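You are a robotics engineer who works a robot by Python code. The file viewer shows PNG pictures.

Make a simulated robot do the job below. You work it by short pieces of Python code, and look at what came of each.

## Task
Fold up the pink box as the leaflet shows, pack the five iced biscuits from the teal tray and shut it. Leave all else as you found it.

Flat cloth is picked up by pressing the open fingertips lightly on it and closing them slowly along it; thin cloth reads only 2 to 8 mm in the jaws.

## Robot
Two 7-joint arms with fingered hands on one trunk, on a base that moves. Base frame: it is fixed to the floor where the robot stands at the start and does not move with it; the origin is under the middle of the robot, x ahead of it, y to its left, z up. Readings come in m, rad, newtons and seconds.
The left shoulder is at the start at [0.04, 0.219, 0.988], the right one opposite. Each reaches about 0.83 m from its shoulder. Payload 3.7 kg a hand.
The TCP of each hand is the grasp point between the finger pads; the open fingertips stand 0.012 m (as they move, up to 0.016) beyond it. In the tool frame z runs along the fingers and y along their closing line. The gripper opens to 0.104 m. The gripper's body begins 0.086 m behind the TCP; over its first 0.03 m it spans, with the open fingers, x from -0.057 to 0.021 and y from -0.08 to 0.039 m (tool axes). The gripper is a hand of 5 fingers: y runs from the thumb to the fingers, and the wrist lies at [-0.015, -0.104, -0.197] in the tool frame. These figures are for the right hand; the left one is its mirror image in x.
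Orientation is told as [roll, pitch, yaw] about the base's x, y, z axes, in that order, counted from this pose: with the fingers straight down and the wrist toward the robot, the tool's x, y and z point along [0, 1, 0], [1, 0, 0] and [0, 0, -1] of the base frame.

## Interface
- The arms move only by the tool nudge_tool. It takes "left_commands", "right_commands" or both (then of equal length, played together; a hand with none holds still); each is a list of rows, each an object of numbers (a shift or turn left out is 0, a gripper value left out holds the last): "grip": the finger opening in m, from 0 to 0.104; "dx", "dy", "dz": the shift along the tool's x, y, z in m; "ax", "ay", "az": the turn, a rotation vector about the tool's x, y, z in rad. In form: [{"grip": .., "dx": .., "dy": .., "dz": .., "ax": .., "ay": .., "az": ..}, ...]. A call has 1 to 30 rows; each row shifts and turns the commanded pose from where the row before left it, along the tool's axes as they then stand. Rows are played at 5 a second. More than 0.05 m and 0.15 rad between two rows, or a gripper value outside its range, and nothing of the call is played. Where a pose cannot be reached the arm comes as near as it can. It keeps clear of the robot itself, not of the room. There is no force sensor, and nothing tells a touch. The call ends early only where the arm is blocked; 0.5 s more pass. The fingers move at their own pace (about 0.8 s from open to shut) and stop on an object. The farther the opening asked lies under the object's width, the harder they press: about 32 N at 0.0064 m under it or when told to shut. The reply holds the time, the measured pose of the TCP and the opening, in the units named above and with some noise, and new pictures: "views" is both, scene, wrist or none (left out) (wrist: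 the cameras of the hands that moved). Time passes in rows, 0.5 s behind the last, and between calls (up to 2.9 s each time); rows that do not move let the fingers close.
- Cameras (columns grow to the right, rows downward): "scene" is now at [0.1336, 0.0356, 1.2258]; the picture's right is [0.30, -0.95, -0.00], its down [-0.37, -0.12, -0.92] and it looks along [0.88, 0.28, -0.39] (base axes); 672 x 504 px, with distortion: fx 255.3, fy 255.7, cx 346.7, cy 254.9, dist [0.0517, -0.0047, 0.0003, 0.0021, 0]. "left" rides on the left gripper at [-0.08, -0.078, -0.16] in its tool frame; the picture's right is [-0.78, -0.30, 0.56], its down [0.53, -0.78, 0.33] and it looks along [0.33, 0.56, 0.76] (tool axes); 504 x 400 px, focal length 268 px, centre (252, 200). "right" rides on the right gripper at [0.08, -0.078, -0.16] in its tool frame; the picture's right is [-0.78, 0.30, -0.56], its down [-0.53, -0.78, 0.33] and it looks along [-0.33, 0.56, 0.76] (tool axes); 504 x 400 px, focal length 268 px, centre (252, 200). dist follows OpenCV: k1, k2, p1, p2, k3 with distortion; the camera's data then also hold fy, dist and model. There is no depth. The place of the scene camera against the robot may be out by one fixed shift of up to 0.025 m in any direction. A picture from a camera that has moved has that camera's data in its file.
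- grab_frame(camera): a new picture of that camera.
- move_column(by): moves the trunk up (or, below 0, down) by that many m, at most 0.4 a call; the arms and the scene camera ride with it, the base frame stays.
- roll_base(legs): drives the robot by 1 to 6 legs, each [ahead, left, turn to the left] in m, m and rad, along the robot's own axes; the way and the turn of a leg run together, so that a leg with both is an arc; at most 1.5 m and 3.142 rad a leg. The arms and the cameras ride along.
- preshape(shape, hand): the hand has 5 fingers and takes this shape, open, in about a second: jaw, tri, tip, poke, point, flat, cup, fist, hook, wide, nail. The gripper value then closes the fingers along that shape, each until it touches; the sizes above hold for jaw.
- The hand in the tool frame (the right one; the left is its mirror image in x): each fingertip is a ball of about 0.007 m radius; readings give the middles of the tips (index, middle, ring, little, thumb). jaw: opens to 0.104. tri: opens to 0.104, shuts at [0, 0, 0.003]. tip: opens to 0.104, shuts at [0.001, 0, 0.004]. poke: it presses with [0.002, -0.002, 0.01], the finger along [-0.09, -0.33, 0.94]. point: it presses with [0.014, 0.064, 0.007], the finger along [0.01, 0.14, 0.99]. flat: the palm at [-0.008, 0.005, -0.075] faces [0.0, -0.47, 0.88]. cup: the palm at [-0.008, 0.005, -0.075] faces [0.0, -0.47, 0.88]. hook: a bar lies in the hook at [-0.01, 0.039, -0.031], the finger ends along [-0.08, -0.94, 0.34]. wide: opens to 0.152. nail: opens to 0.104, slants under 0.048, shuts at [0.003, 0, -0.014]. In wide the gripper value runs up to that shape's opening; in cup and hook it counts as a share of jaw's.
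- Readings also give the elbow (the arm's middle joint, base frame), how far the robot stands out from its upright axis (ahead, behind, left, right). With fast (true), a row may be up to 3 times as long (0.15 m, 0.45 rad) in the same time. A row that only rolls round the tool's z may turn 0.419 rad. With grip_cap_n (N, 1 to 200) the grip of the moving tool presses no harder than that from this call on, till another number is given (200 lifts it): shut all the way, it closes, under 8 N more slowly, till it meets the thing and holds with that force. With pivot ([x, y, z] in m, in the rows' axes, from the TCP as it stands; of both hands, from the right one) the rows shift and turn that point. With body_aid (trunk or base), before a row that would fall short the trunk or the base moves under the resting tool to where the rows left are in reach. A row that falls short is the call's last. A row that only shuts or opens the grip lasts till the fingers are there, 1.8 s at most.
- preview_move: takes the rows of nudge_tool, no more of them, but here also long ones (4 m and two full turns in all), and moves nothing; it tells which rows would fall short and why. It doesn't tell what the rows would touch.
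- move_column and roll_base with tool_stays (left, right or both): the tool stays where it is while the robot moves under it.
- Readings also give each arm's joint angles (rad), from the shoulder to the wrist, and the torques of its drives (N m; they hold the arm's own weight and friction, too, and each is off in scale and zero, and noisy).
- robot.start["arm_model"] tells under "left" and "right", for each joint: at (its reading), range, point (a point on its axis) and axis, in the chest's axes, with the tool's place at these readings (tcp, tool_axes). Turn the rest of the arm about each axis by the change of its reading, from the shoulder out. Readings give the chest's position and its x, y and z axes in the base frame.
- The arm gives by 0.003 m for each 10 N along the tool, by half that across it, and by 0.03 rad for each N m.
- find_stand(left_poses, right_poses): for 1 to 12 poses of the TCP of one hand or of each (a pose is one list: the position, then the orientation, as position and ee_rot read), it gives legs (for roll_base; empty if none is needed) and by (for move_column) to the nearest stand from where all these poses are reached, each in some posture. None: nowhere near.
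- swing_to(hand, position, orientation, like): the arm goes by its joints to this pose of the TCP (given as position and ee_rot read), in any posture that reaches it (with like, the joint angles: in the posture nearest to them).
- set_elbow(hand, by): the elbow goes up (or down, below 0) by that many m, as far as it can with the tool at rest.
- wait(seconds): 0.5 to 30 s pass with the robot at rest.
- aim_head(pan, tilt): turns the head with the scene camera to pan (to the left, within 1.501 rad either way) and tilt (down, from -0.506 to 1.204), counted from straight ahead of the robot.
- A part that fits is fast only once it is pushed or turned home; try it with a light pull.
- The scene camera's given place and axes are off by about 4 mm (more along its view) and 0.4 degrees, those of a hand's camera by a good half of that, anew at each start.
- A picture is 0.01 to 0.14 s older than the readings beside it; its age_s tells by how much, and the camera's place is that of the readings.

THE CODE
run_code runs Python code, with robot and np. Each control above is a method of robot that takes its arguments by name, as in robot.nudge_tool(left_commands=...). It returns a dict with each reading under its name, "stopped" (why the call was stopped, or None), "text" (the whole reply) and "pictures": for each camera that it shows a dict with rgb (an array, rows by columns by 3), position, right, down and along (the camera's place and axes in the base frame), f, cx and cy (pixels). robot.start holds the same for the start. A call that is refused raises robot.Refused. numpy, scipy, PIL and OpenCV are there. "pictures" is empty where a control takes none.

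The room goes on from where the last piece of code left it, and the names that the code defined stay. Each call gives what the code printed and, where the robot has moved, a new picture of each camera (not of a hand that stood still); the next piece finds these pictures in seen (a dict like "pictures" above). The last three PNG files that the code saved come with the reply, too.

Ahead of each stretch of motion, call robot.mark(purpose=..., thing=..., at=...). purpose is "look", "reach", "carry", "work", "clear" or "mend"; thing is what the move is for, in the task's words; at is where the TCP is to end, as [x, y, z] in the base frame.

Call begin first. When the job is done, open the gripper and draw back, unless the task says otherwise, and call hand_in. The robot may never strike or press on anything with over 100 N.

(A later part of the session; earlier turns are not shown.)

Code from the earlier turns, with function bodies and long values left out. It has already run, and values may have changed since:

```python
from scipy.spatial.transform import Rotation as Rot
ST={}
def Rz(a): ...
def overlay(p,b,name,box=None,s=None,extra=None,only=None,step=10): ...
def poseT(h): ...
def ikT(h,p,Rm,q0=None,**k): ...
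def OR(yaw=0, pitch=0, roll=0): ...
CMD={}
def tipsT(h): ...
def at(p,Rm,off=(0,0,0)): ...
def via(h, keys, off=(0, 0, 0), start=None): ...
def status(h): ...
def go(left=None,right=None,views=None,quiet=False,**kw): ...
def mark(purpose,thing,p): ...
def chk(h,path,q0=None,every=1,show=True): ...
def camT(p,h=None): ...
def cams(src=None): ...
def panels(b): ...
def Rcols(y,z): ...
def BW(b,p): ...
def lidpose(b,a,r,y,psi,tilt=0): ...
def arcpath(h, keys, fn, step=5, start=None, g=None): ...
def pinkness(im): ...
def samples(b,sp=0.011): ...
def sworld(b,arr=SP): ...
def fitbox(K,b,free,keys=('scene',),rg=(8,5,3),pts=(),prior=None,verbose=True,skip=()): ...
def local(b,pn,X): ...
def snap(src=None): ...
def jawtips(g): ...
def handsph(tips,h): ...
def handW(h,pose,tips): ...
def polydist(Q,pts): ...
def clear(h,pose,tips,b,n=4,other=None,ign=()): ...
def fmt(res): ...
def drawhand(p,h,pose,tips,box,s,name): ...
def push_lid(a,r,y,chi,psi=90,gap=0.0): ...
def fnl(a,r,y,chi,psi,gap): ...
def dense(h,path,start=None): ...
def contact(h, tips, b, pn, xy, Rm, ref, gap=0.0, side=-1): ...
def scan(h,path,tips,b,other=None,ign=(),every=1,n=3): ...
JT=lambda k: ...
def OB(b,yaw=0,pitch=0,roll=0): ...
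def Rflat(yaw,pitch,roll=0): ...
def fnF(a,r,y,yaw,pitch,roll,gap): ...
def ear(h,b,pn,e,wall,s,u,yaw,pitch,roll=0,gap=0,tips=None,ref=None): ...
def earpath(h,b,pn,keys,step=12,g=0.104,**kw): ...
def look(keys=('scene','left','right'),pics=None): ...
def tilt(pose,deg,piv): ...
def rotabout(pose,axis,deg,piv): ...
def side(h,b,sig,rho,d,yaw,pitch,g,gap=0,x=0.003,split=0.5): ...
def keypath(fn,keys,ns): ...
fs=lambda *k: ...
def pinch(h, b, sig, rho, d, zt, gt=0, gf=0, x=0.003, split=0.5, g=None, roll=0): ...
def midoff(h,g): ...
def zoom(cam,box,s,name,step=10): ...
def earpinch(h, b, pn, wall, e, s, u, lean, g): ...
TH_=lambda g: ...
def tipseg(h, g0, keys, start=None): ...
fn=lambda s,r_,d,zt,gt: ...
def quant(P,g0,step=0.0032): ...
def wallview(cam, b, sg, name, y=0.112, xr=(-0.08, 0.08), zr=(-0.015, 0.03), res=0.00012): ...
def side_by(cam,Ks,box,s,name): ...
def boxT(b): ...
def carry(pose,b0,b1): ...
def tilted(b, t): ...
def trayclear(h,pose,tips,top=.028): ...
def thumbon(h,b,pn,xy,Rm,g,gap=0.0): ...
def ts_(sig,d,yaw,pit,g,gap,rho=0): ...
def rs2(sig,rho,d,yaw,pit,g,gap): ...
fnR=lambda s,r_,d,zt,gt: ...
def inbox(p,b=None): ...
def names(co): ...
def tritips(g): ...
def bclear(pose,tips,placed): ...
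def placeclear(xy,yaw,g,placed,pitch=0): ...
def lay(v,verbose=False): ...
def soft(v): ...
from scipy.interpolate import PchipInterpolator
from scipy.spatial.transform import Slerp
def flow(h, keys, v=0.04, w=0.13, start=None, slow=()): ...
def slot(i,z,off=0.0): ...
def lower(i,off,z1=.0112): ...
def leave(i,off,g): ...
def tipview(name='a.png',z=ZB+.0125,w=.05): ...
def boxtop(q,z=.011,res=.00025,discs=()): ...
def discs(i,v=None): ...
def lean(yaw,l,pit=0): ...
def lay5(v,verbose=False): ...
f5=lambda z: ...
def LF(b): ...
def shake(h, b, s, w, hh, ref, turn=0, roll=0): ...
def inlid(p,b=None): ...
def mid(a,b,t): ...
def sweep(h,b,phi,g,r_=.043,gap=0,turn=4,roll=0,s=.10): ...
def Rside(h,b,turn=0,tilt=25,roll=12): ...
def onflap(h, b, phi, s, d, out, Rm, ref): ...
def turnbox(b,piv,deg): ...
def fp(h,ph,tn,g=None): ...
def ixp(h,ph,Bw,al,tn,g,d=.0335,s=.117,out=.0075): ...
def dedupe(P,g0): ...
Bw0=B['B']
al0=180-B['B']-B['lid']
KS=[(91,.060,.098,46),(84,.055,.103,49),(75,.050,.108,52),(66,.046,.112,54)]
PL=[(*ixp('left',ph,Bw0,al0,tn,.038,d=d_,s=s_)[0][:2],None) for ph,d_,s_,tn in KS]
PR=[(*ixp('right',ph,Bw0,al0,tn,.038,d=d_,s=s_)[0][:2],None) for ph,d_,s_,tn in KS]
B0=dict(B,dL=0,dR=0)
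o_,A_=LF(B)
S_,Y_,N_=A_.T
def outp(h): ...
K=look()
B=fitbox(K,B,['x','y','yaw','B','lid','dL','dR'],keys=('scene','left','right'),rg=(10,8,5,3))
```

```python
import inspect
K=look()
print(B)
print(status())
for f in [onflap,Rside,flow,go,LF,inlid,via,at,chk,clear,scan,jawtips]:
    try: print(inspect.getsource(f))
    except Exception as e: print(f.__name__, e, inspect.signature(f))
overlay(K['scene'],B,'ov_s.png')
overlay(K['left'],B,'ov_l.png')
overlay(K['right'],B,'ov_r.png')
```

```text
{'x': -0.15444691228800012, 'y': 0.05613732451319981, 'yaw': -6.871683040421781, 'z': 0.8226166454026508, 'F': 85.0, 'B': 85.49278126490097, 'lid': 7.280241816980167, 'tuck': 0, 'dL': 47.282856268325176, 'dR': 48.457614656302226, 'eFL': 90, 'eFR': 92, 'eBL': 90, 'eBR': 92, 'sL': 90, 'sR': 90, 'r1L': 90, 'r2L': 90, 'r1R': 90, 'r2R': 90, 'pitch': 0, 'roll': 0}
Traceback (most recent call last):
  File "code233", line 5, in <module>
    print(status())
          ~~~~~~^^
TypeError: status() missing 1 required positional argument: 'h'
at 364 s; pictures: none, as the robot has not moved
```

```python
for h in ('left','right'): print(status(h))
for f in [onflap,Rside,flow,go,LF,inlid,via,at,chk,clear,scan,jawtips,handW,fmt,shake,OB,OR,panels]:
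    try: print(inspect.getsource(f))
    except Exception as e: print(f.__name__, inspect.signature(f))
overlay(K['scene'],B,'ov_s.png')
overlay(K['left'],B,'ov_l.png')
overlay(K['right'],B,'ov_r.png')
```

```text
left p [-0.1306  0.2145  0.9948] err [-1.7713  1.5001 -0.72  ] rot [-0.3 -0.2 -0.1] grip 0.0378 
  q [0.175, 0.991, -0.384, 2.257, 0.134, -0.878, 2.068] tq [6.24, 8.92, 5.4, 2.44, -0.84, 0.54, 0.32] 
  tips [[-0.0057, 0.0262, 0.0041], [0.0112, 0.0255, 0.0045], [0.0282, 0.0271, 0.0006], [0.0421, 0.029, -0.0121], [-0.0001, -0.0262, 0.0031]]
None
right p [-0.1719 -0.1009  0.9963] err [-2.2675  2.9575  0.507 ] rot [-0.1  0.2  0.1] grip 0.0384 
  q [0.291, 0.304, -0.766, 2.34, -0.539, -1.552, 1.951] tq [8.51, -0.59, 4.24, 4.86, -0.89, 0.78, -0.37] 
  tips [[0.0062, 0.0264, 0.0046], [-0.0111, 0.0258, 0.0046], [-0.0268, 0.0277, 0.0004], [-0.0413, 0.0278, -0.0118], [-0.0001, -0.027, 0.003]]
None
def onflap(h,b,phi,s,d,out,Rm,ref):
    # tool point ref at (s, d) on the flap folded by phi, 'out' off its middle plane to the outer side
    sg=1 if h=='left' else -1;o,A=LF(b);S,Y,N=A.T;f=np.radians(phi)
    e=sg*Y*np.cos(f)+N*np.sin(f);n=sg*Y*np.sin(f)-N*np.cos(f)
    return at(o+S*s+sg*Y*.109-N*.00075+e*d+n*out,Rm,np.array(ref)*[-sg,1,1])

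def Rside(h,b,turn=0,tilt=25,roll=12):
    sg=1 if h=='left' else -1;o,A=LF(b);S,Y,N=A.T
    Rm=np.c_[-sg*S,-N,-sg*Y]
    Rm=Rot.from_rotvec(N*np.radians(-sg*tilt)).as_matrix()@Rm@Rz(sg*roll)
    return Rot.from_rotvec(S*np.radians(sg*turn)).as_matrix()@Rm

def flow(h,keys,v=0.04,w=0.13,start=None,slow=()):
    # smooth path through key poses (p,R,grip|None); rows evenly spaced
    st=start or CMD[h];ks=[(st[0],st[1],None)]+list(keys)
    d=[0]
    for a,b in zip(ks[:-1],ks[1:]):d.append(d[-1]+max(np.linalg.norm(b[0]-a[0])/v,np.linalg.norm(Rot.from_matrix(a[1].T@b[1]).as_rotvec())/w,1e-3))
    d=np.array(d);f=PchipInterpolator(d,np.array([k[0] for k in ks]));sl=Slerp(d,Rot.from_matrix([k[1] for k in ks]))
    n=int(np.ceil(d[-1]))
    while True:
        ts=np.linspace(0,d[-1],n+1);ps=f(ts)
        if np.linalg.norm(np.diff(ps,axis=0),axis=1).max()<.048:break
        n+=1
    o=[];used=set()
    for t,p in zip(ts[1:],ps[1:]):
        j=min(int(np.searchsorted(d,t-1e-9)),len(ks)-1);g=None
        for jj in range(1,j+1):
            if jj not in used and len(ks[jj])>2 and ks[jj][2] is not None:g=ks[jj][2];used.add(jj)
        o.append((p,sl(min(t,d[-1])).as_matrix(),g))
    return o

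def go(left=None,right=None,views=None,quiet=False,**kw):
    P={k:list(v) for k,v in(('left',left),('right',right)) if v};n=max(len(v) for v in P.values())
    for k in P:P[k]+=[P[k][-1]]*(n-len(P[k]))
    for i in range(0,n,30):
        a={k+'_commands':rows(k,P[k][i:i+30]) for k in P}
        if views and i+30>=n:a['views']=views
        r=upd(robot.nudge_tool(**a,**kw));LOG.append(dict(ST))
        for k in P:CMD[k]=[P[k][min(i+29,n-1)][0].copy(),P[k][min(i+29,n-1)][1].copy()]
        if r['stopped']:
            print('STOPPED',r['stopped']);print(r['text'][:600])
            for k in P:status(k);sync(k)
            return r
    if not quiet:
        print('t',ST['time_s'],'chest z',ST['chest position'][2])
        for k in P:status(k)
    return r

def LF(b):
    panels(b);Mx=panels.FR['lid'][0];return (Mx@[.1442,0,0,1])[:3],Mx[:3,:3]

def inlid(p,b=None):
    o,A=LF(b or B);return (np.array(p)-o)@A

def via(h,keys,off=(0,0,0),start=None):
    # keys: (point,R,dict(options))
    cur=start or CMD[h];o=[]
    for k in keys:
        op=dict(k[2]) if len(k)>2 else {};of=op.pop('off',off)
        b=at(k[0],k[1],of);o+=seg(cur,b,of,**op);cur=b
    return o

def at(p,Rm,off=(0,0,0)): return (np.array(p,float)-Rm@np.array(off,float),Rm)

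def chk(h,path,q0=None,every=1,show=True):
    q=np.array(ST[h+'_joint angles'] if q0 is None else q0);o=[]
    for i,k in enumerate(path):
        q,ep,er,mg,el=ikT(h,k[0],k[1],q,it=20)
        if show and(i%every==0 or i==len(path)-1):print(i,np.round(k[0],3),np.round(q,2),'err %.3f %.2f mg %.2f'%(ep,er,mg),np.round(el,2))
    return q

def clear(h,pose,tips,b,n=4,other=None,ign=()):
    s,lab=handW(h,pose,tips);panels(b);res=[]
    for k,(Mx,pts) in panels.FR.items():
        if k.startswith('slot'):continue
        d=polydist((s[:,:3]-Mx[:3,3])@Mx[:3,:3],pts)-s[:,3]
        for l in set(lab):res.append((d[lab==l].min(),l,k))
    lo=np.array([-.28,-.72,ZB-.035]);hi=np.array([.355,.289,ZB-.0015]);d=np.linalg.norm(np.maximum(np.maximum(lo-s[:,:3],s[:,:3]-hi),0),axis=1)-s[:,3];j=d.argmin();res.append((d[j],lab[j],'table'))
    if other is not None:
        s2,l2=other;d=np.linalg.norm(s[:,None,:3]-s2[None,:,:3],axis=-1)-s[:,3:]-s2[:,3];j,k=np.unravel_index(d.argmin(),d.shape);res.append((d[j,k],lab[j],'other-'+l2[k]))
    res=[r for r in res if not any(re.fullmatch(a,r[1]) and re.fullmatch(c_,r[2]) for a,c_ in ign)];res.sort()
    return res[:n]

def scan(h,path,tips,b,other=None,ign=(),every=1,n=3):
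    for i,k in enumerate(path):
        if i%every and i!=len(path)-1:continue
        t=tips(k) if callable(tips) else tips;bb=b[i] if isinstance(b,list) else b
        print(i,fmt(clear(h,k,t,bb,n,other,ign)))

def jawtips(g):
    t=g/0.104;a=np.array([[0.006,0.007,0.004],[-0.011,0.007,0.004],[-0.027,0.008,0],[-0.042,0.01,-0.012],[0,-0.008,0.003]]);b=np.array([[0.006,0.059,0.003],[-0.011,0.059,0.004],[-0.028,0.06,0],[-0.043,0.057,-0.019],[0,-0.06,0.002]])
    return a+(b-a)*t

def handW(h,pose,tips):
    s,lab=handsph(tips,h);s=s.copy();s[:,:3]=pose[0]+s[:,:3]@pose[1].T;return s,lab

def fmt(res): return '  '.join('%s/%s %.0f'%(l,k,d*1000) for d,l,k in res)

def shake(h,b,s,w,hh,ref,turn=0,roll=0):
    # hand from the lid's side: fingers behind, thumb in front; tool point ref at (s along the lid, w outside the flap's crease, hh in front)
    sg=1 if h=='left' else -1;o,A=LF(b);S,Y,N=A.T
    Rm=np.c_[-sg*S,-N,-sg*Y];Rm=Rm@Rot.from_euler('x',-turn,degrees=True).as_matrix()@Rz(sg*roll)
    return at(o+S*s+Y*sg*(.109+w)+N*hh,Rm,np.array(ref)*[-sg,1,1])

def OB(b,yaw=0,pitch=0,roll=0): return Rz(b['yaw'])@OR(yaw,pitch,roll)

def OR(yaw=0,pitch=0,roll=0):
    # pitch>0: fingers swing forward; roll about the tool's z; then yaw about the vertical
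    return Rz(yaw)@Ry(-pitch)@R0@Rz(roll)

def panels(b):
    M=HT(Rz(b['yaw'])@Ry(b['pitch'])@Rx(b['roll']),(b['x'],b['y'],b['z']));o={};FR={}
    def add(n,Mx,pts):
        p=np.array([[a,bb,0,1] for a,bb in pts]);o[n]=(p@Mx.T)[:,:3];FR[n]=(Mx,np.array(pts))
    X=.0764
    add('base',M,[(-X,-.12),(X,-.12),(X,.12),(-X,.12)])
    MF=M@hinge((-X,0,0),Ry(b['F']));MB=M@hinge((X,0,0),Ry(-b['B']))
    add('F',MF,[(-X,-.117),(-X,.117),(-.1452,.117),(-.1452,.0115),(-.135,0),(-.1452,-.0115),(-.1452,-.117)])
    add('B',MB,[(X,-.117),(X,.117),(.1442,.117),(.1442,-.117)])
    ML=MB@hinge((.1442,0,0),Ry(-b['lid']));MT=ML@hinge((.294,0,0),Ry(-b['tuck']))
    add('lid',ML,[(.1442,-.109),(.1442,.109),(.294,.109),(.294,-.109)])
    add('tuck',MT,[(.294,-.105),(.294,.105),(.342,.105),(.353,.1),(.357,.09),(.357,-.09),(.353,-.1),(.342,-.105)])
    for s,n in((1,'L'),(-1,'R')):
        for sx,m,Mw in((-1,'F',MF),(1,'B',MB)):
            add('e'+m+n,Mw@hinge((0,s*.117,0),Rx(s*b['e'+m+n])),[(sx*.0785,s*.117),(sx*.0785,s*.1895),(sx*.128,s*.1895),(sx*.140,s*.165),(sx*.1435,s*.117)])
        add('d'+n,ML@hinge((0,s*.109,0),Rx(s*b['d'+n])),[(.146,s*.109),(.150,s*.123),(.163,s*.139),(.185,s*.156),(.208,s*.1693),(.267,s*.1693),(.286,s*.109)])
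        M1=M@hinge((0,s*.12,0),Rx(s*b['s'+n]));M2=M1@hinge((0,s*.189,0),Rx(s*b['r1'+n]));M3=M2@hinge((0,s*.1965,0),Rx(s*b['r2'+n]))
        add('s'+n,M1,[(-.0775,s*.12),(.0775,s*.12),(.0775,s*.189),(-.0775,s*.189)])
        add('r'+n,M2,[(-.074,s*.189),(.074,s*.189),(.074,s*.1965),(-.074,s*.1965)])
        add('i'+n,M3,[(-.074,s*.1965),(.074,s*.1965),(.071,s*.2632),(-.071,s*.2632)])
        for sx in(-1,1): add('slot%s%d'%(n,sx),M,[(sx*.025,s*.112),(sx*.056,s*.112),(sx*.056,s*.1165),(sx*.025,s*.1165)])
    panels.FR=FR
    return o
at 364 s; pictures: ov_s.png, ov_l.png, ov_r.png
```

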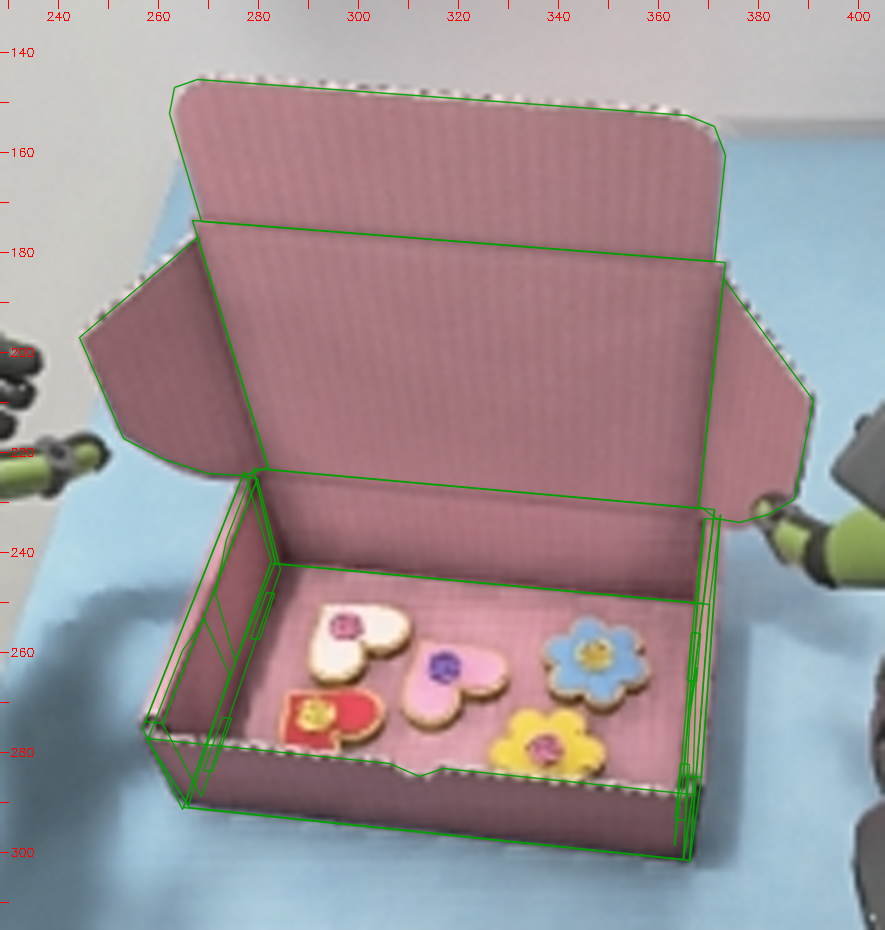

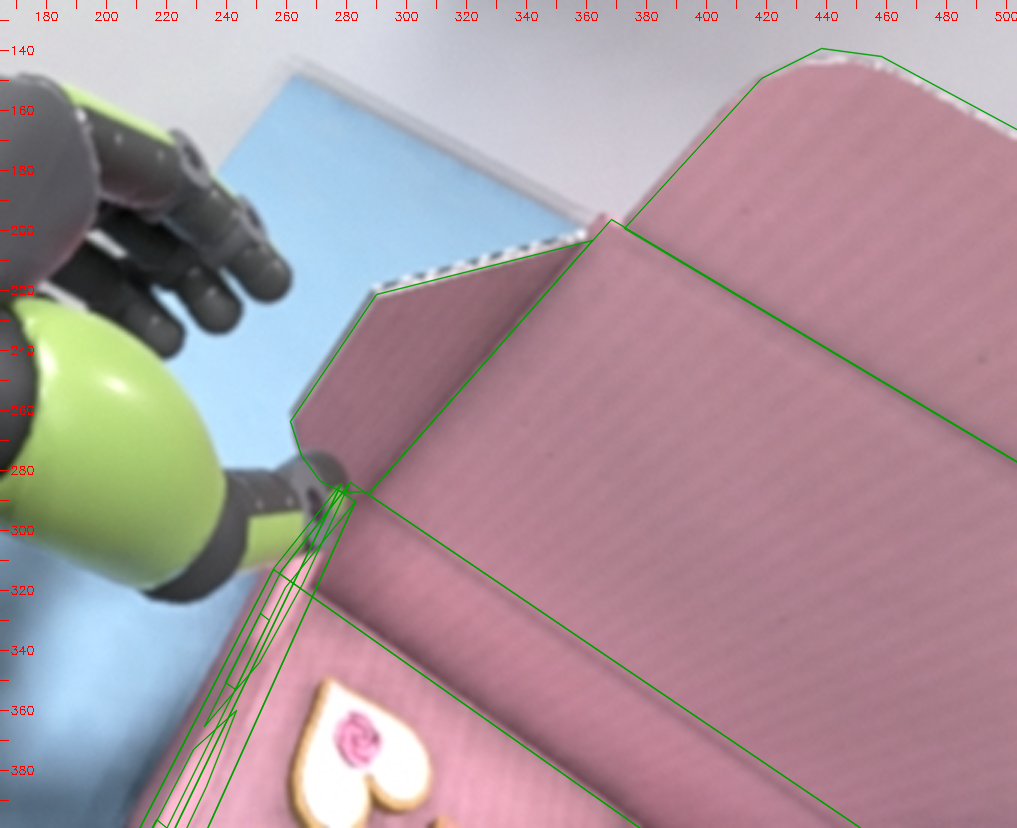

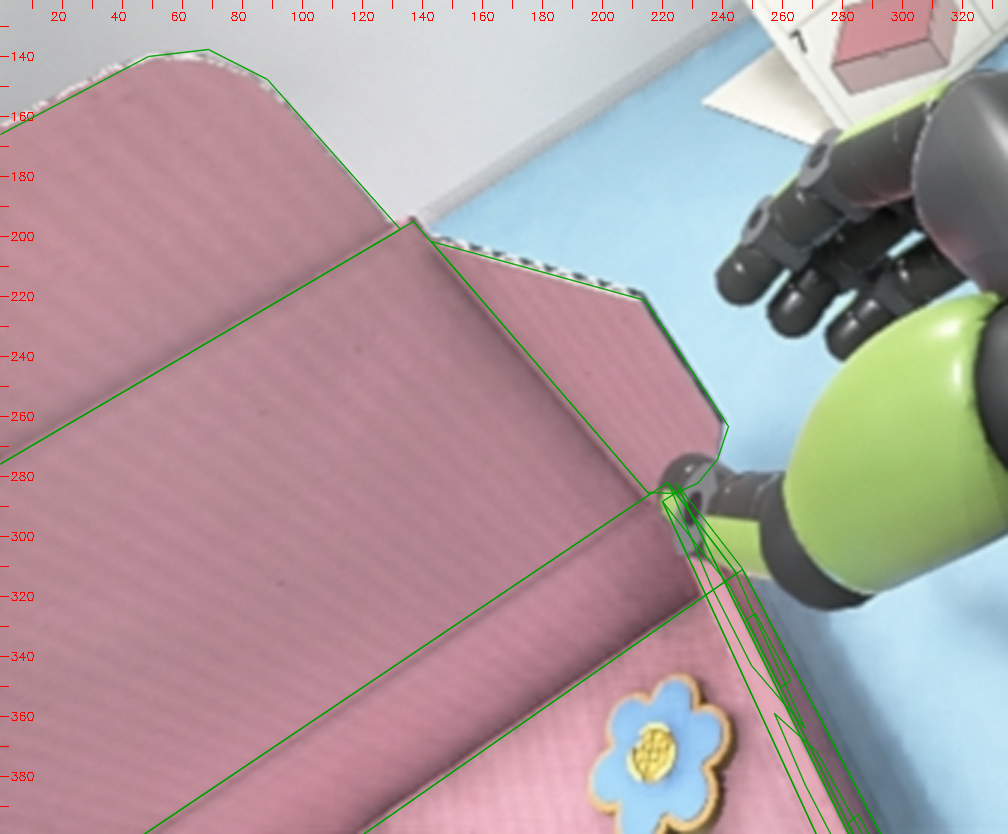

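```python
for h in ('left','right'):
    print(h,[ (j['range']) for j in robot.start['arm_model'][h]['joints']] if 'joints' in robot.start['arm_model'][h] else robot.start['arm_model'][h])
B0=dict(B)
def withal(b,al,phi=None,**k):
    c=dict(b);c['lid']=180-c['B']-al
    if phi is not None:c['dL']=c['dR']=phi
    c.update(k);return c
def Rlid(h,b0,al,turn,frac,tilt=25,roll=12):
    a0=180-b0['B']-b0['lid']
    return Rside(h,withal(b0,a0+(al-a0)*frac),turn,tilt,roll)
for h in('left','right'):
    print(h,np.degrees(Rot.from_matrix(CMD[h][1].T@Rside(h,B0,54)).as_rotvec()).round(1))
for frac in (0,.5,1):
  print('frac',frac)
  for h in('left','right'):
    q=None
    for al,phi,turn in((87,48,54),(80,92,65),(60,92,65),(50,92,65),(42,92,65)):
        b=withal(B0,al,phi);Rm=Rlid(h,B0,al,turn,frac)
        k=onflap(h,b,phi,.108,.045,0,Rm,(0,0,.003))
        q,ep,er,mg,el=ikT(h,k[0],k[1],np.array(ST[h+'_joint angles']) if q is None else q,it=40)
        t=jawtips(0)*[(-1 if h=='left' else 1),1,1]
        print(h,al,k[0].round(3),q.round(2),'%.3f %.2f mg %.2f'%(ep,er,mg),fmt(clear(h,k,t,b,3,ign=[('.*','d[LR]')])))
```

```text
left {'at': [1.43972, 0.73461, -0.61628, 1.81514, 1.07512, -2.01132, 0.69377], 'range': [[-1.15192, 2.96706], [-0.40143, 2.56563], [-2.56563, 2.56563], [0.03491, 2.51327], [-2.86234, 2.86234], [-2.00713, 2.00713], [-3.00197, 3.00197]], 'point': [[0.0383, 0.1502, 0.0007], [0.0383, 0.2188, 0.0007], [0.1083, 0.2826, -0.0083], [0.2815, 0.4228, -0.0143], [0.326, 0.3795, 0.0586], [0.3851, 0.2643, 0.2099], [0.4183, 0.2644, 0.166]], 'axis': [[0.0, -1.0, -0.0004], [0.1289, -0.0004, 0.9917], [-0.7359, -0.6704, 0.0954], [0.4679, -0.6053, -0.644], [-0.297, 0.5786, -0.7596], [-0.5097, -0.7687, -0.3863], [-0.6037, -0.0003, 0.7972]], 'slides': [False, False, False, False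, False, False, False], 'tcp': [0.49, 0.2494, 0.0129], 'tool_axes': [[0.0, 1.0, 0.0004], [1.0, 0.0, 0.0024], [0.0024, 0.0004, -1.0]]}
right {'at': [1.55474, 0.66183, -1.05191, 1.94168, -2.02842, 1.80746, -2.05321], 'range': [[-1.15192, 2.96706], [-0.40143, 2.56563], [-2.56563, 2.56563], [0.03491, 2.51327], [-2.86234, 2.86234], [-2.00713, 2.00713], [-3.00197, 3.00197]], 'point': [[0.0383, -0.151, 0.0006], [0.0383, -0.2195, 0.0006], [0.1134, -0.278, -0.0005], [0.2993, -0.4007, 0.0067], [0.3384, -0.3266, 0.053], [0.3818, -0.1551, 0.1445], [0.415, -0.1551, 0.1007]], 'axis': [[0.0, -1.0, -0.0004], [-0.0144, 0.0004, -0.9999], [0.7888, -0.6145, -0.0116], [-0.2922, -0.3915, 0.8725], [0.218, 0.8611, 0.4594], [-0.7063, 0.4641, -0.5346], [0.6037, 0.0003, -0.7972]], 'slides': [False, False, False, False, False, False, False], 'tcp': [0.4867, -0.1401, -0.0525], 'tool_axes': [[0.0, 1.0, 0.0003], [1.0, 0.0, 0.0023], [0.0023, 0.0003, -1.0]]}
left [-3.9 -6.9  4.9]
right [-3.8  7.  -5. ]
frac 0
left 87 [-0.097  0.191  0.998] [ 0.16  0.71 -0.34  2.13 -0.05 -0.75  1.93] 0.000 0.00 mg 0.38 tip2/lid 28  tip1/lid 32  tip3/lid 33
left 80 [-0.125  0.162  0.99 ] [ 0.05  0.39 -0.33  2.24 -0.39 -0.97  1.86] 0.000 0.00 mg 0.27 tip2/lid 25  tip3/tuck 27  tip3/lid 27
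left 60 [-0.154  0.166  0.963] [-0.12  0.34 -0.28  2.28 -0.46 -0.86  1.85] 0.000 0.00 mg 0.24 tip3/lid 12  tip3/tuck 13  tip2/lid 17
left 50 [-0.165  0.167  0.946] [-0.2   0.29 -0.24  2.27 -0.49 -0.77  1.83] 0.000 0.00 mg 0.25 tip3/lid 6  tip3/tuck 8  tip2/lid 14
left 42 [-0.172  0.168  0.931] [-0.25  0.25 -0.21  2.24 -0.51 -0.69  1.81] 0.000 0.00 mg 0.27 tip3/lid 2  tip3/tuck 8  tip2/lid 12
right 87 [-0.13  -0.088  0.998] [ 0.23  0.21 -0.71  2.16 -0.72 -1.25  1.98] 0.000 0.00 mg 0.35 tip0/lid 34  tip4/lid 37  tip1/lid 42
right 80 [-0.151 -0.054  0.99 ] [ 0.17 -0.03 -0.8   2.04 -1.08 -1.38  2.04] 0.000 0.00 mg 0.37 tip0/lid 31  f0/lid 36  tip1/lid 38
right 60 [-0.18  -0.05   0.963] [ 0.05 -0.02 -0.84  2.05 -1.18 -1.34  2.12] 0.000 0.00 mg 0.38 tip0/lid 29  f0/lid 33  tip3/rR 35
right 50 [-0.191 -0.049  0.946] [-0.01 -0.01 -0.85  2.04 -1.23 -1.31  2.17] 0.000 0.00 mg 0.39 tip3/rR 20  tip3/sR 20  tip2/rR 23
right 42 [-0.198 -0.048  0.931] [-0.04 -0.01 -0.85  2.01 -1.27 -1.28  2.22] 0.000 0.00 mg 0.40 tip2/rR 9  tip2/sR 9  tip3/sR 10
frac 0.5
left 87 [-0.097  0.191  0.998] [ 0.16  0.71 -0.33  2.13 -0.05 -0.75  1.93] 0.000 0.00 mg 0.38 tip2/lid 28  tip1/lid 32  tip3/lid 33
left 80 [-0.125  0.162  0.99 ] [ 0.01  0.35 -0.31  2.22 -0.46 -0.86  1.88] 0.000 0.00 mg 0.29 tip2/lid 26  tip1/lid 29  tip3/tuck 30
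left 60 [-0.155  0.166  0.962] [-0.24  0.13 -0.15  2.15 -0.77 -0.39  2.01] 0.000 0.00 mg 0.37 tip2/lid 22  tip3/lid 22  tip3/tuck 22
left 50 [-0.166  0.167  0.945] [-0.31 -0.1   0.01  2.06 -0.85 -0.05  1.97] 0.000 0.00 mg 0.30 tip3/lid 18  tip3/tuck 18  tip2/lid 20
left 42 [-0.172  0.168  0.93 ] [-0.32 -0.21  0.1   1.97 -0.61  0.17  1.69] 0.000 0.00 mg 0.20 tip3/lid 15  tip3/tuck 16  thumb/F 18
right 87 [-0.13  -0.088  0.998] [ 0.23  0.21 -0.71  2.16 -0.73 -1.25  1.99] 0.000 0.00 mg 0.35 tip0/lid 34  tip4/lid 37  tip1/lid 42
right 80 [-0.151 -0.054  0.99 ] [ 0.15 -0.01 -0.81  2.02 -1.15 -1.33  2.12] 0.000 0.00 mg 0.39 tip0/lid 31  f0/lid 37  tip1/lid 37
right 60 [-0.181 -0.05   0.962] [ 0.03  0.05 -0.88  1.93 -1.44 -1.23  2.43] 0.000 0.00 mg 0.46 tip0/lid 30  tip3/rR 32  tip3/sR 32
right 50 [-0.192 -0.049  0.945] [ 0.02  0.1  -0.93  1.85 -1.57 -1.26  2.61] 0.000 0.00 mg 0.39 tip3/rR 17  tip3/sR 17  tip3/eFR 22
right 42 [-0.198 -0.048  0.93 ] [ 0.06  0.14 -1.    1.76 -1.63 -1.33  2.75] 0.000 0.00 mg 0.25 tip2/rR 9  tip3/sR 9  tip2/sR 9
frac 1
left 87 [-0.097  0.191  0.997] [ 0.16  0.71 -0.33  2.13 -0.06 -0.74  1.93] 0.000 0.00 mg 0.38 tip2/lid 29  tip1/lid 32  tip3/lid 33
left 80 [-0.125  0.162  0.99 ] [-0.04  0.3  -0.28  2.2  -0.54 -0.75  1.91] 0.000 0.00 mg 0.32 tip2/lid 28  tip1/lid 30  tip2/tuck 31
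left 60 [-0.155  0.166  0.961] [-0.25 -0.23  0.11  1.96 -0.68  0.2   1.75] 0.000 0.00 mg 0.17 tip2/lid 28  tip1/lid 30  palm/F 31
left 50 [-0.166  0.167  0.944] [-0.24 -0.17  0.09  1.77 -0.16  0.51  1.31] 0.000 0.00 mg 0.23 thumb/F 15  thumb/rL 19  thumb/iL 20
left 42 [-0.172  0.168  0.929] [-0.19 -0.05 -0.01  1.58  0.11  0.78  1.13] 0.000 0.00 mg 0.35 palm/table -9  thumb/F -6  thumb/iL 5
right 87 [-0.13  -0.088  0.997] [ 0.23  0.21 -0.71  2.16 -0.73 -1.25  1.99] 0.000 0.00 mg 0.35 tip0/lid 34  tip4/lid 37  tip1/lid 42
right 80 [-0.151 -0.054  0.99 ] [ 0.14  0.   -0.82  1.99 -1.22 -1.28  2.19] 0.000 0.00 mg 0.40 tip0/lid 31  tip1/lid 37  f0/lid 38
right 60 [-0.181 -0.05   0.961] [ 0.13  0.14 -1.    1.76 -1.64 -1.33  2.75] 0.000 0.00 mg 0.25 palm/F 31  tip3/rR 31  palm/sR 31
right 50 [-0.192 -0.049  0.944] [ 0.25  0.19 -1.18  1.57 -1.73 -1.53  2.97] 0.000 0.00 mg 0.03 thumb/F 15  tip3/rR 17  tip3/sR 17
right 42 [-0.198 -0.048  0.929] [ 0.38  0.19 -1.37  1.38 -1.71 -1.75  3.  ] 0.004 0.11 mg 0.00 thumb/F -6  thumb/iR 5  thumb/rR 5
at 364 s; pictures: none, as the robot has not moved
```

```python
ERR={'left':np.array([-.0018,.0015,-.0007]),'right':np.array([-.0022,.0025,.0005])}
def pin(h,b0,al,phi,turn,frac=.3,s=.108,d=.046,dx=0):
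    b=withal(b0,al,phi);k=onflap(h,b,phi,s,d,0,Rlid(h,b0,al,turn,frac),(0,0,.003))
    return (k[0]-ERR[h]+Rz(b0['yaw'])@np.array([dx,0,0]),k[1])
a0=180-B0['B']-B0['lid']
P1={h:flow(h,[(*pin(h,B0,a0,B0['dL' if h=='left' else 'dR'],50),None)],v=.012,w=.06) for h in('left','right')}
for h in P1:
    print(h,len(P1[h]));scan(h,P1[h],jawtips(.038),B0)
ks=[(a0,48,50),(85,65,58),(82,82,63),(78,96,66),(70,96,66),(60,96,66),(50,96,66),(40,96,66)]
for al,phi,turn in ks:
    kk={h:pin(h,B0,al,phi,turn) for h in('left','right')};b=withal(B0,al,phi)
    print(al,phi,'L',fmt(clear('left',kk['left'],jawtips(0),b,3,other=handW('right',kk['right'],jawtips(0)),ign=[('.*','d[LR]')])),'| R',fmt(clear('right',kk['right'],jawtips(0),b,3,ign=[('.*','d[LR]')])),'|',fmt(clear('right',kk['right'],jawtips(0),b,5,ign=[('.*','[^d].*')])))
for h in P1: chk(h,[pin(h,B0,*k) for k in ks],every=2)
```

```text
left 4
0 tip0/dL 11  tip1/dL 17  f0/dL 19
1 tip0/dL 12  tip1/dL 15  f0/dL 16
2 tip0/dL 14  tip1/dL 17  f0/dL 18
3 tip0/dL 17  tip4/dL 18  tip1/dL 20
right 4
0 tip0/dR 14  tip1/dR 20  f0/dR 22
1 tip0/dR 14  tip1/dR 18  f0/dR 19
2 tip0/dR 17  tip4/dR 19  tip1/dR 19
3 tip4/dR 15  thumb/dR 18  tip0/dR 20
87.22697691811887 48 L tip0/lid 33  tip4/lid 36  tip1/lid 40 | R tip0/lid 35  tip4/lid 38  tip1/lid 43 | tip4/dR -3  tip0/dR 1  thumb/dR 2  tip1/dR 4  f0/dR 7
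85 65 L tip0/lid 31  tip4/lid 38  tip1/lid 39 | R tip0/lid 33  tip4/lid 38  tip1/lid 41 | tip4/dR -3  tip0/dR -0  thumb/dR 0  tip1/dR 4  f0/dR 7
82 82 L tip0/lid 30  tip1/lid 37  f0/lid 37 | R tip0/lid 31  tip1/lid 38  f0/lid 39 | tip4/dR -3  tip0/dR -2  thumb/dR -2  tip1/dR 4  f0/dR 7
78 96 L tip0/lid 29  f0/lid 35  tip1/lid 36 | R tip0/lid 29  f0/lid 35  tip1/lid 36 | tip0/dR -4  thumb/dR -4  tip4/dR -3  tip1/dR 3  f0/dR 6
70 96 L tip0/lid 29  f0/lid 33  tip1/lid 37 | R tip0/lid 29  f0/lid 34  tip1/lid 37 | tip0/dR -4  thumb/dR -4  tip4/dR -3  tip1/dR 3  f0/dR 5
60 96 L tip0/lid 28  tip3/rL 31  tip3/sL 32 | R tip0/lid 28  tip3/rR 32  tip3/sR 32 | tip0/dR -4  thumb/dR -4  tip4/dR -3  tip1/dR 3  f0/dR 5
50 96 L tip3/rL 15  tip3/sL 15  tip3/eFL 18 | R tip3/rR 16  tip3/sR 16  tip3/eFR 21 | tip0/dR -4  thumb/dR -4  tip4/dR -3  tip1/dR 3  f0/dR 5
40 96 L tip3/sL 4  tip2/rL 4  tip3/rL 4 | R tip2/rR 3  tip2/sR 4  tip3/sR 7 | tip0/dR -4  thumb/dR -4  tip4/dR -3  tip1/dR 3  f0/dR 5
0 [-0.095  0.19   0.998] [ 0.2   0.82 -0.39  2.1   0.   -0.66  1.98] err 0.000 0.00 mg 0.41 [-0.54  0.43  0.97]
2 [-0.119  0.168  0.993] [ 0.07  0.47 -0.34  2.22 -0.36 -0.91  1.93] err 0.000 0.00 mg 0.29 [-0.56  0.34  0.9 ]
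4 [-0.14   0.159  0.978] [-0.08  0.32 -0.31  2.23 -0.58 -0.8   1.95] err 0.000 0.00 mg 0.28 [-0.6   0.3   0.88]
6 [-0.165  0.162  0.945] [-0.28  0.14 -0.18  2.15 -0.84 -0.43  2.07] err 0.000 0.00 mg 0.36 [-0.67  0.24  0.88]
7 [-0.172  0.163  0.926] [-0.34 -0.04 -0.06  2.08 -0.99 -0.17  2.13] err 0.000 0.00 mg 0.36 [-0.69  0.19  0.88]
0 [-0.129 -0.092  0.997] [ 0.28  0.32 -0.73  2.18 -0.62 -1.23  2.03] err 0.000 0.00 mg 0.33 [-0.5  -0.32  0.9 ]
2 [-0.147 -0.065  0.992] [ 0.18  0.04 -0.8   2.07 -1.03 -1.35  2.07] err 0.000 0.00 mg 0.44 [-0.53 -0.23  0.88]
4 [-0.165 -0.051  0.977] [ 0.11 -0.   -0.85  2.   -1.23 -1.33  2.2 ] err 0.000 0.00 mg 0.40 [-0.55 -0.22  0.87]
6 [-0.19  -0.048  0.944] [ 0.01  0.05 -0.9   1.91 -1.44 -1.27  2.45] err 0.000 0.00 mg 0.45 [-0.58 -0.24  0.87]
7 [-0.197 -0.047  0.925] [-0.01  0.07 -0.93  1.84 -1.54 -1.27  2.59] err 0.000 0.00 mg 0.42 [-0.59 -0.24  0.87]
at 364 s; pictures: none, as the robot has not moved
```

```python
mark('reach','dust flaps of the lid',P1['left'][-1][0])
for h in P1: P1[h]=P1[h]+[(P1[h][-1][0],P1[h][-1][1],0.0)]
r=go(left=P1['left'],right=P1['right'],grip_cap_n=10)
K=look();b=fitbox(K,B,['x','y','yaw','B','lid','dL','dR']);print({k:round(b[k],4) for k in('x','y','yaw','B','lid','dL','dR')})
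overlay(K['scene'],b,'ov_s.png');overlay(K['left'],b,'ov_l.png');overlay(K['right'],b,'ov_r.png')
```

```text
t 367.8 chest z 1.1873
left p [-0.0964  0.1923  0.9978] err [-1.783   1.6386 -0.5473] rot [-0.3 -0.   0.2] grip 0.0 
  q [0.206, 0.84, -0.412, 2.112, -0.023, -0.668, 2.032] tq [7.72, 8.87, 5.63, 3.37, -0.75, 0.73, 0.44] 
  tips [[-0.0065, 0.0077, 0.0032], [0.0106, 0.0053, 0.0038], [0.0269, 0.0023, -0.0003], [0.0435, 0.003, -0.0122], [0.0, -0.007, 0.0034]]
right p [-0.1305 -0.0902  0.996 ] err [-1.76    1.261  -1.1167] rot [-0.4  0.4  0.2] grip 0.0001 
  q [0.319, 0.356, -0.784, 2.19, -0.604, -1.278, 2.066] tq [9.2, 0.25, 4.83, 5.48, -0.92, 0.71, -0.38] 
  tips [[0.0046, 0.0057, 0.0046], [-0.0115, 0.0025, 0.0029], [-0.0284, -0.0003, 0.0002], [-0.0424, 0.0017, -0.0122], [0.0001, -0.0074, 0.0031]]
fit {'x': (-0.1554, 0.0002), 'y': (0.0555, 0.0002), 'yaw': (-7.2, 0.1), 'B': (88.3, 0.7), 'lid': (3.6, 1.0), 'dL': (47.2, 1.4), 'dR': (47.4, 1.5)} {'scene': 183} 0.62
{'x': -0.1554, 'y': 0.0555, 'yaw': -7.1843, 'B': 88.346, 'lid': 3.5527, 'dL': 47.1683, 'dR': 47.4144}
at 368 s; pictures: scene, right, left, ov_s.png, ov_l.png, ov_r.png
```

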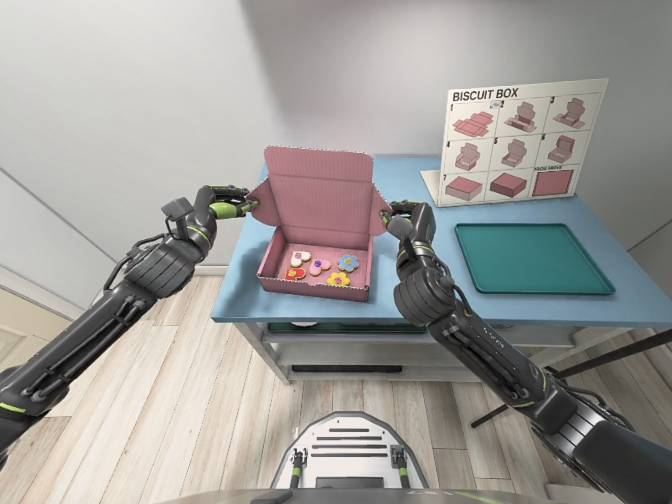

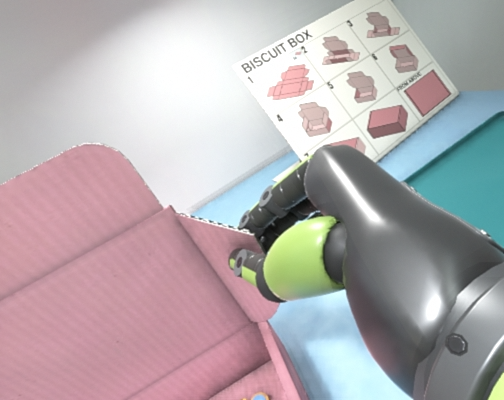

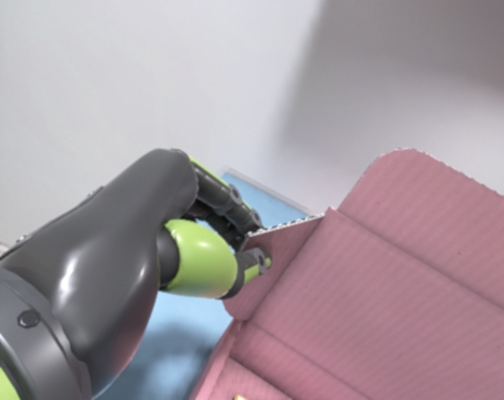

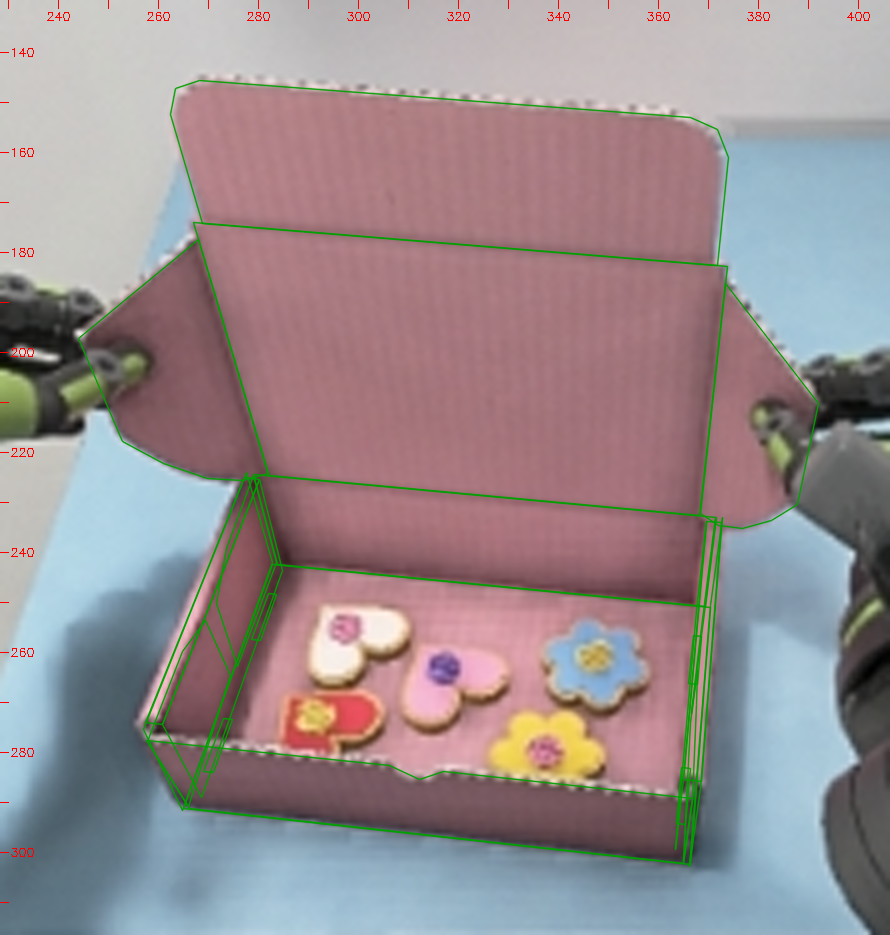

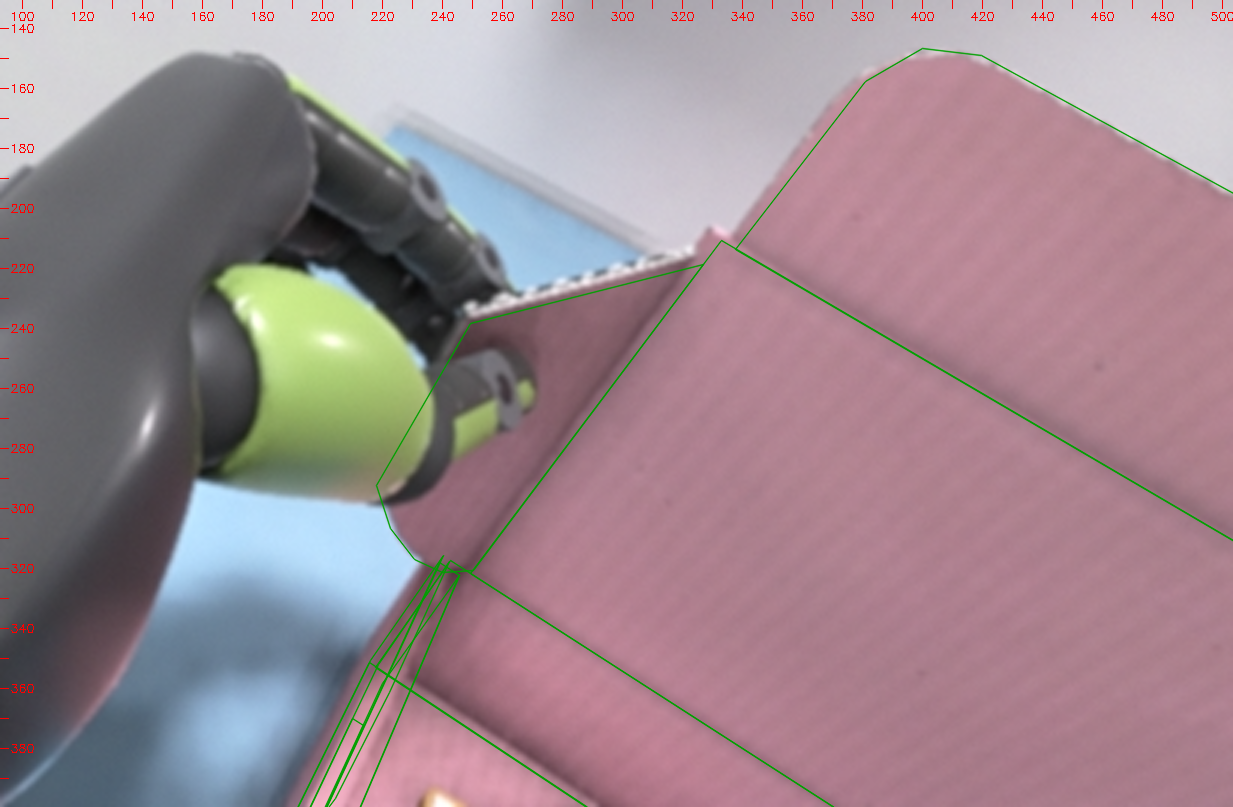

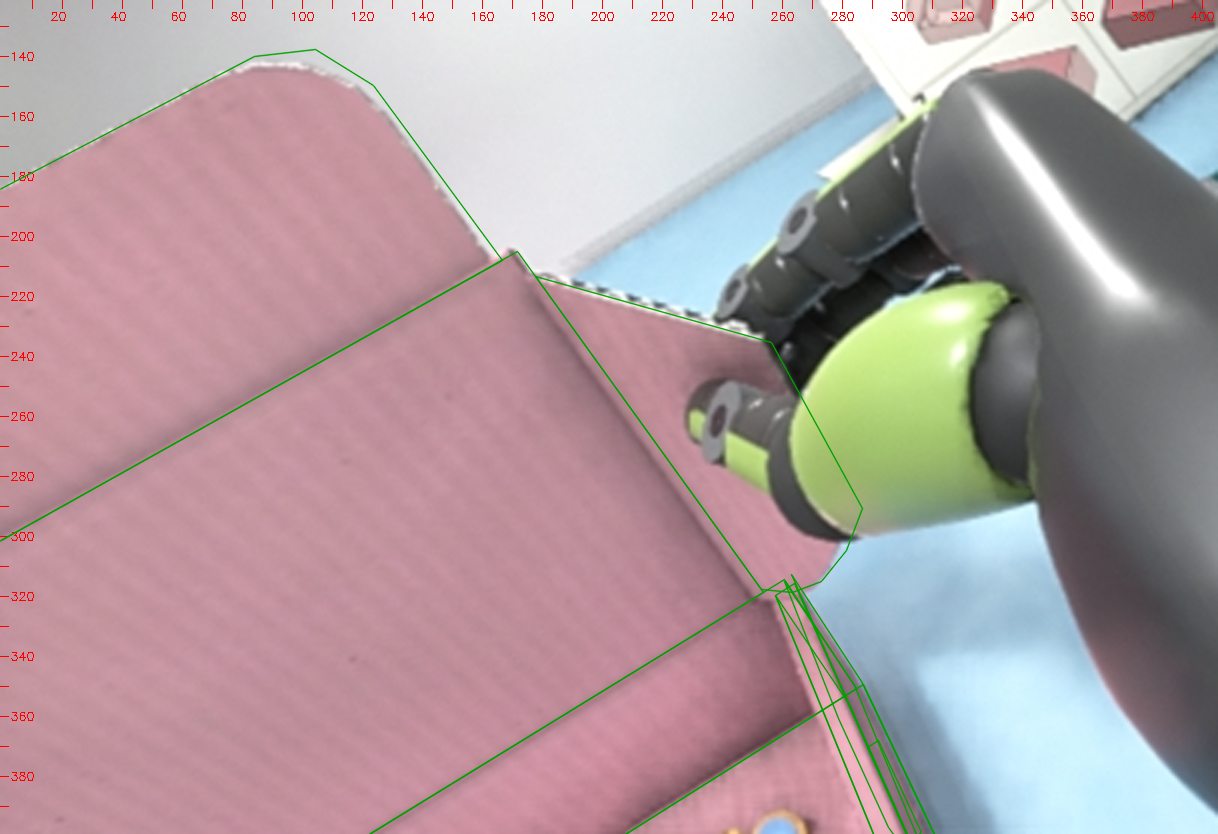

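```python
ks=[(85.5,64,58),(82,82,63),(78,94,66),(73,96,66)]
P2={h:dense([pin(h,B0,*k,frac=.1) for k in ks]) if False else flow(h,[(*pin(h,B0,*k,frac=.1),None) for k in ks],v=.007,w=.05) for h in('left','right')}
print([len(P2[h]) for h in P2])
def same(hs,keysf,n):
    o={}
    for h in hs:
        ks_=[(CMD[h][0],CMD[h][1])]+keysf(h);t=np.linspace(0,1,len(ks_))
        f=PchipInterpolator(t,np.array([k[0] for k in ks_]));sl=Slerp(t,Rot.from_matrix([k[1] for k in ks_]))
        o[h]=[(f(u),sl(u).as_matrix(),None) for u in np.linspace(0,1,n+1)[1:]]
    return o
P2=same(('left','right'),lambda h:[pin(h,B0,*k,frac=.1) for k in ks],8)
mark('work','dust flaps and lid of the pink box',P2['left'][-1][0])
r=go(left=P2['left'],right=P2['right'])
K=look();b=fitbox(K,withal(B0,73,90),['x','y','yaw','B','lid','dL','dR'],keys=('scene','left','right'));print({k:round(b[k],4) for k in('x','y','yaw','B','lid','dL','dR')})
overlay(K['scene'],b,'ov_s.png');overlay(K['left'],b,'ov_l.png');overlay(K['right'],b,'ov_r.png')
```

```text
[9, 9]
t 369.9 chest z 1.1877
left p [-0.1394  0.1622  0.9839] err [-3.8301  3.5618  1.7855] rot [ 0.2 -0.4  1.1] grip 0.0 
  q [0.052, 0.511, -0.463, 2.264, -0.543, -1.026, 2.094] tq [3.83, 3.64, -1.11, 4.54, 0.46, 1.24, 0.15] 
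  tips [[-0.0044, 0.0096, 0.0037], [0.0115, 0.0047, 0.0049], [0.0269, 0.0009, -0.001], [0.0435, 0.003, -0.0122], [-0.002, -0.0072, 0.0031]]
right p [-0.1626 -0.0542  0.9839] err [-2.2355 -2.7106  2.9855] rot [ 0.2 -0.1 -1.1] grip 0.0001 
  q [0.26, 0.068, -0.953, 2.03, -1.084, -1.545, 2.183] tq [6.58, -5.32, -0.01, 4.0, 0.69, 1.55, -0.65] 
  tips [[0.0061, 0.0085, 0.0048], [-0.01, 0.0044, 0.0042], [-0.0274, -0.0018, -0.0001], [-0.0424, 0.0017, -0.0122], [0.002, -0.0095, 0.0025]]
fit {'x': (-0.1564, 0.0003), 'y': (0.0578, 0.0002), 'yaw': (-6.8, 0.2), 'B': (84.4, 0.7), 'lid': (20.5, 0.9), 'dL': (92.9, 0.8), 'dR': (91.8, 1.4)} {'scene': 121, 'left': 33, 'right': 36} 0.52
{'x': -0.1564, 'y': 0.0578, 'yaw': -6.7851, 'B': 84.4284, 'lid': 20.5217, 'dL': 92.8866, 'dR': 91.8022}
at 370 s; pictures: scene, right, left, ov_s.png, ov_l.png, ov_r.png
```

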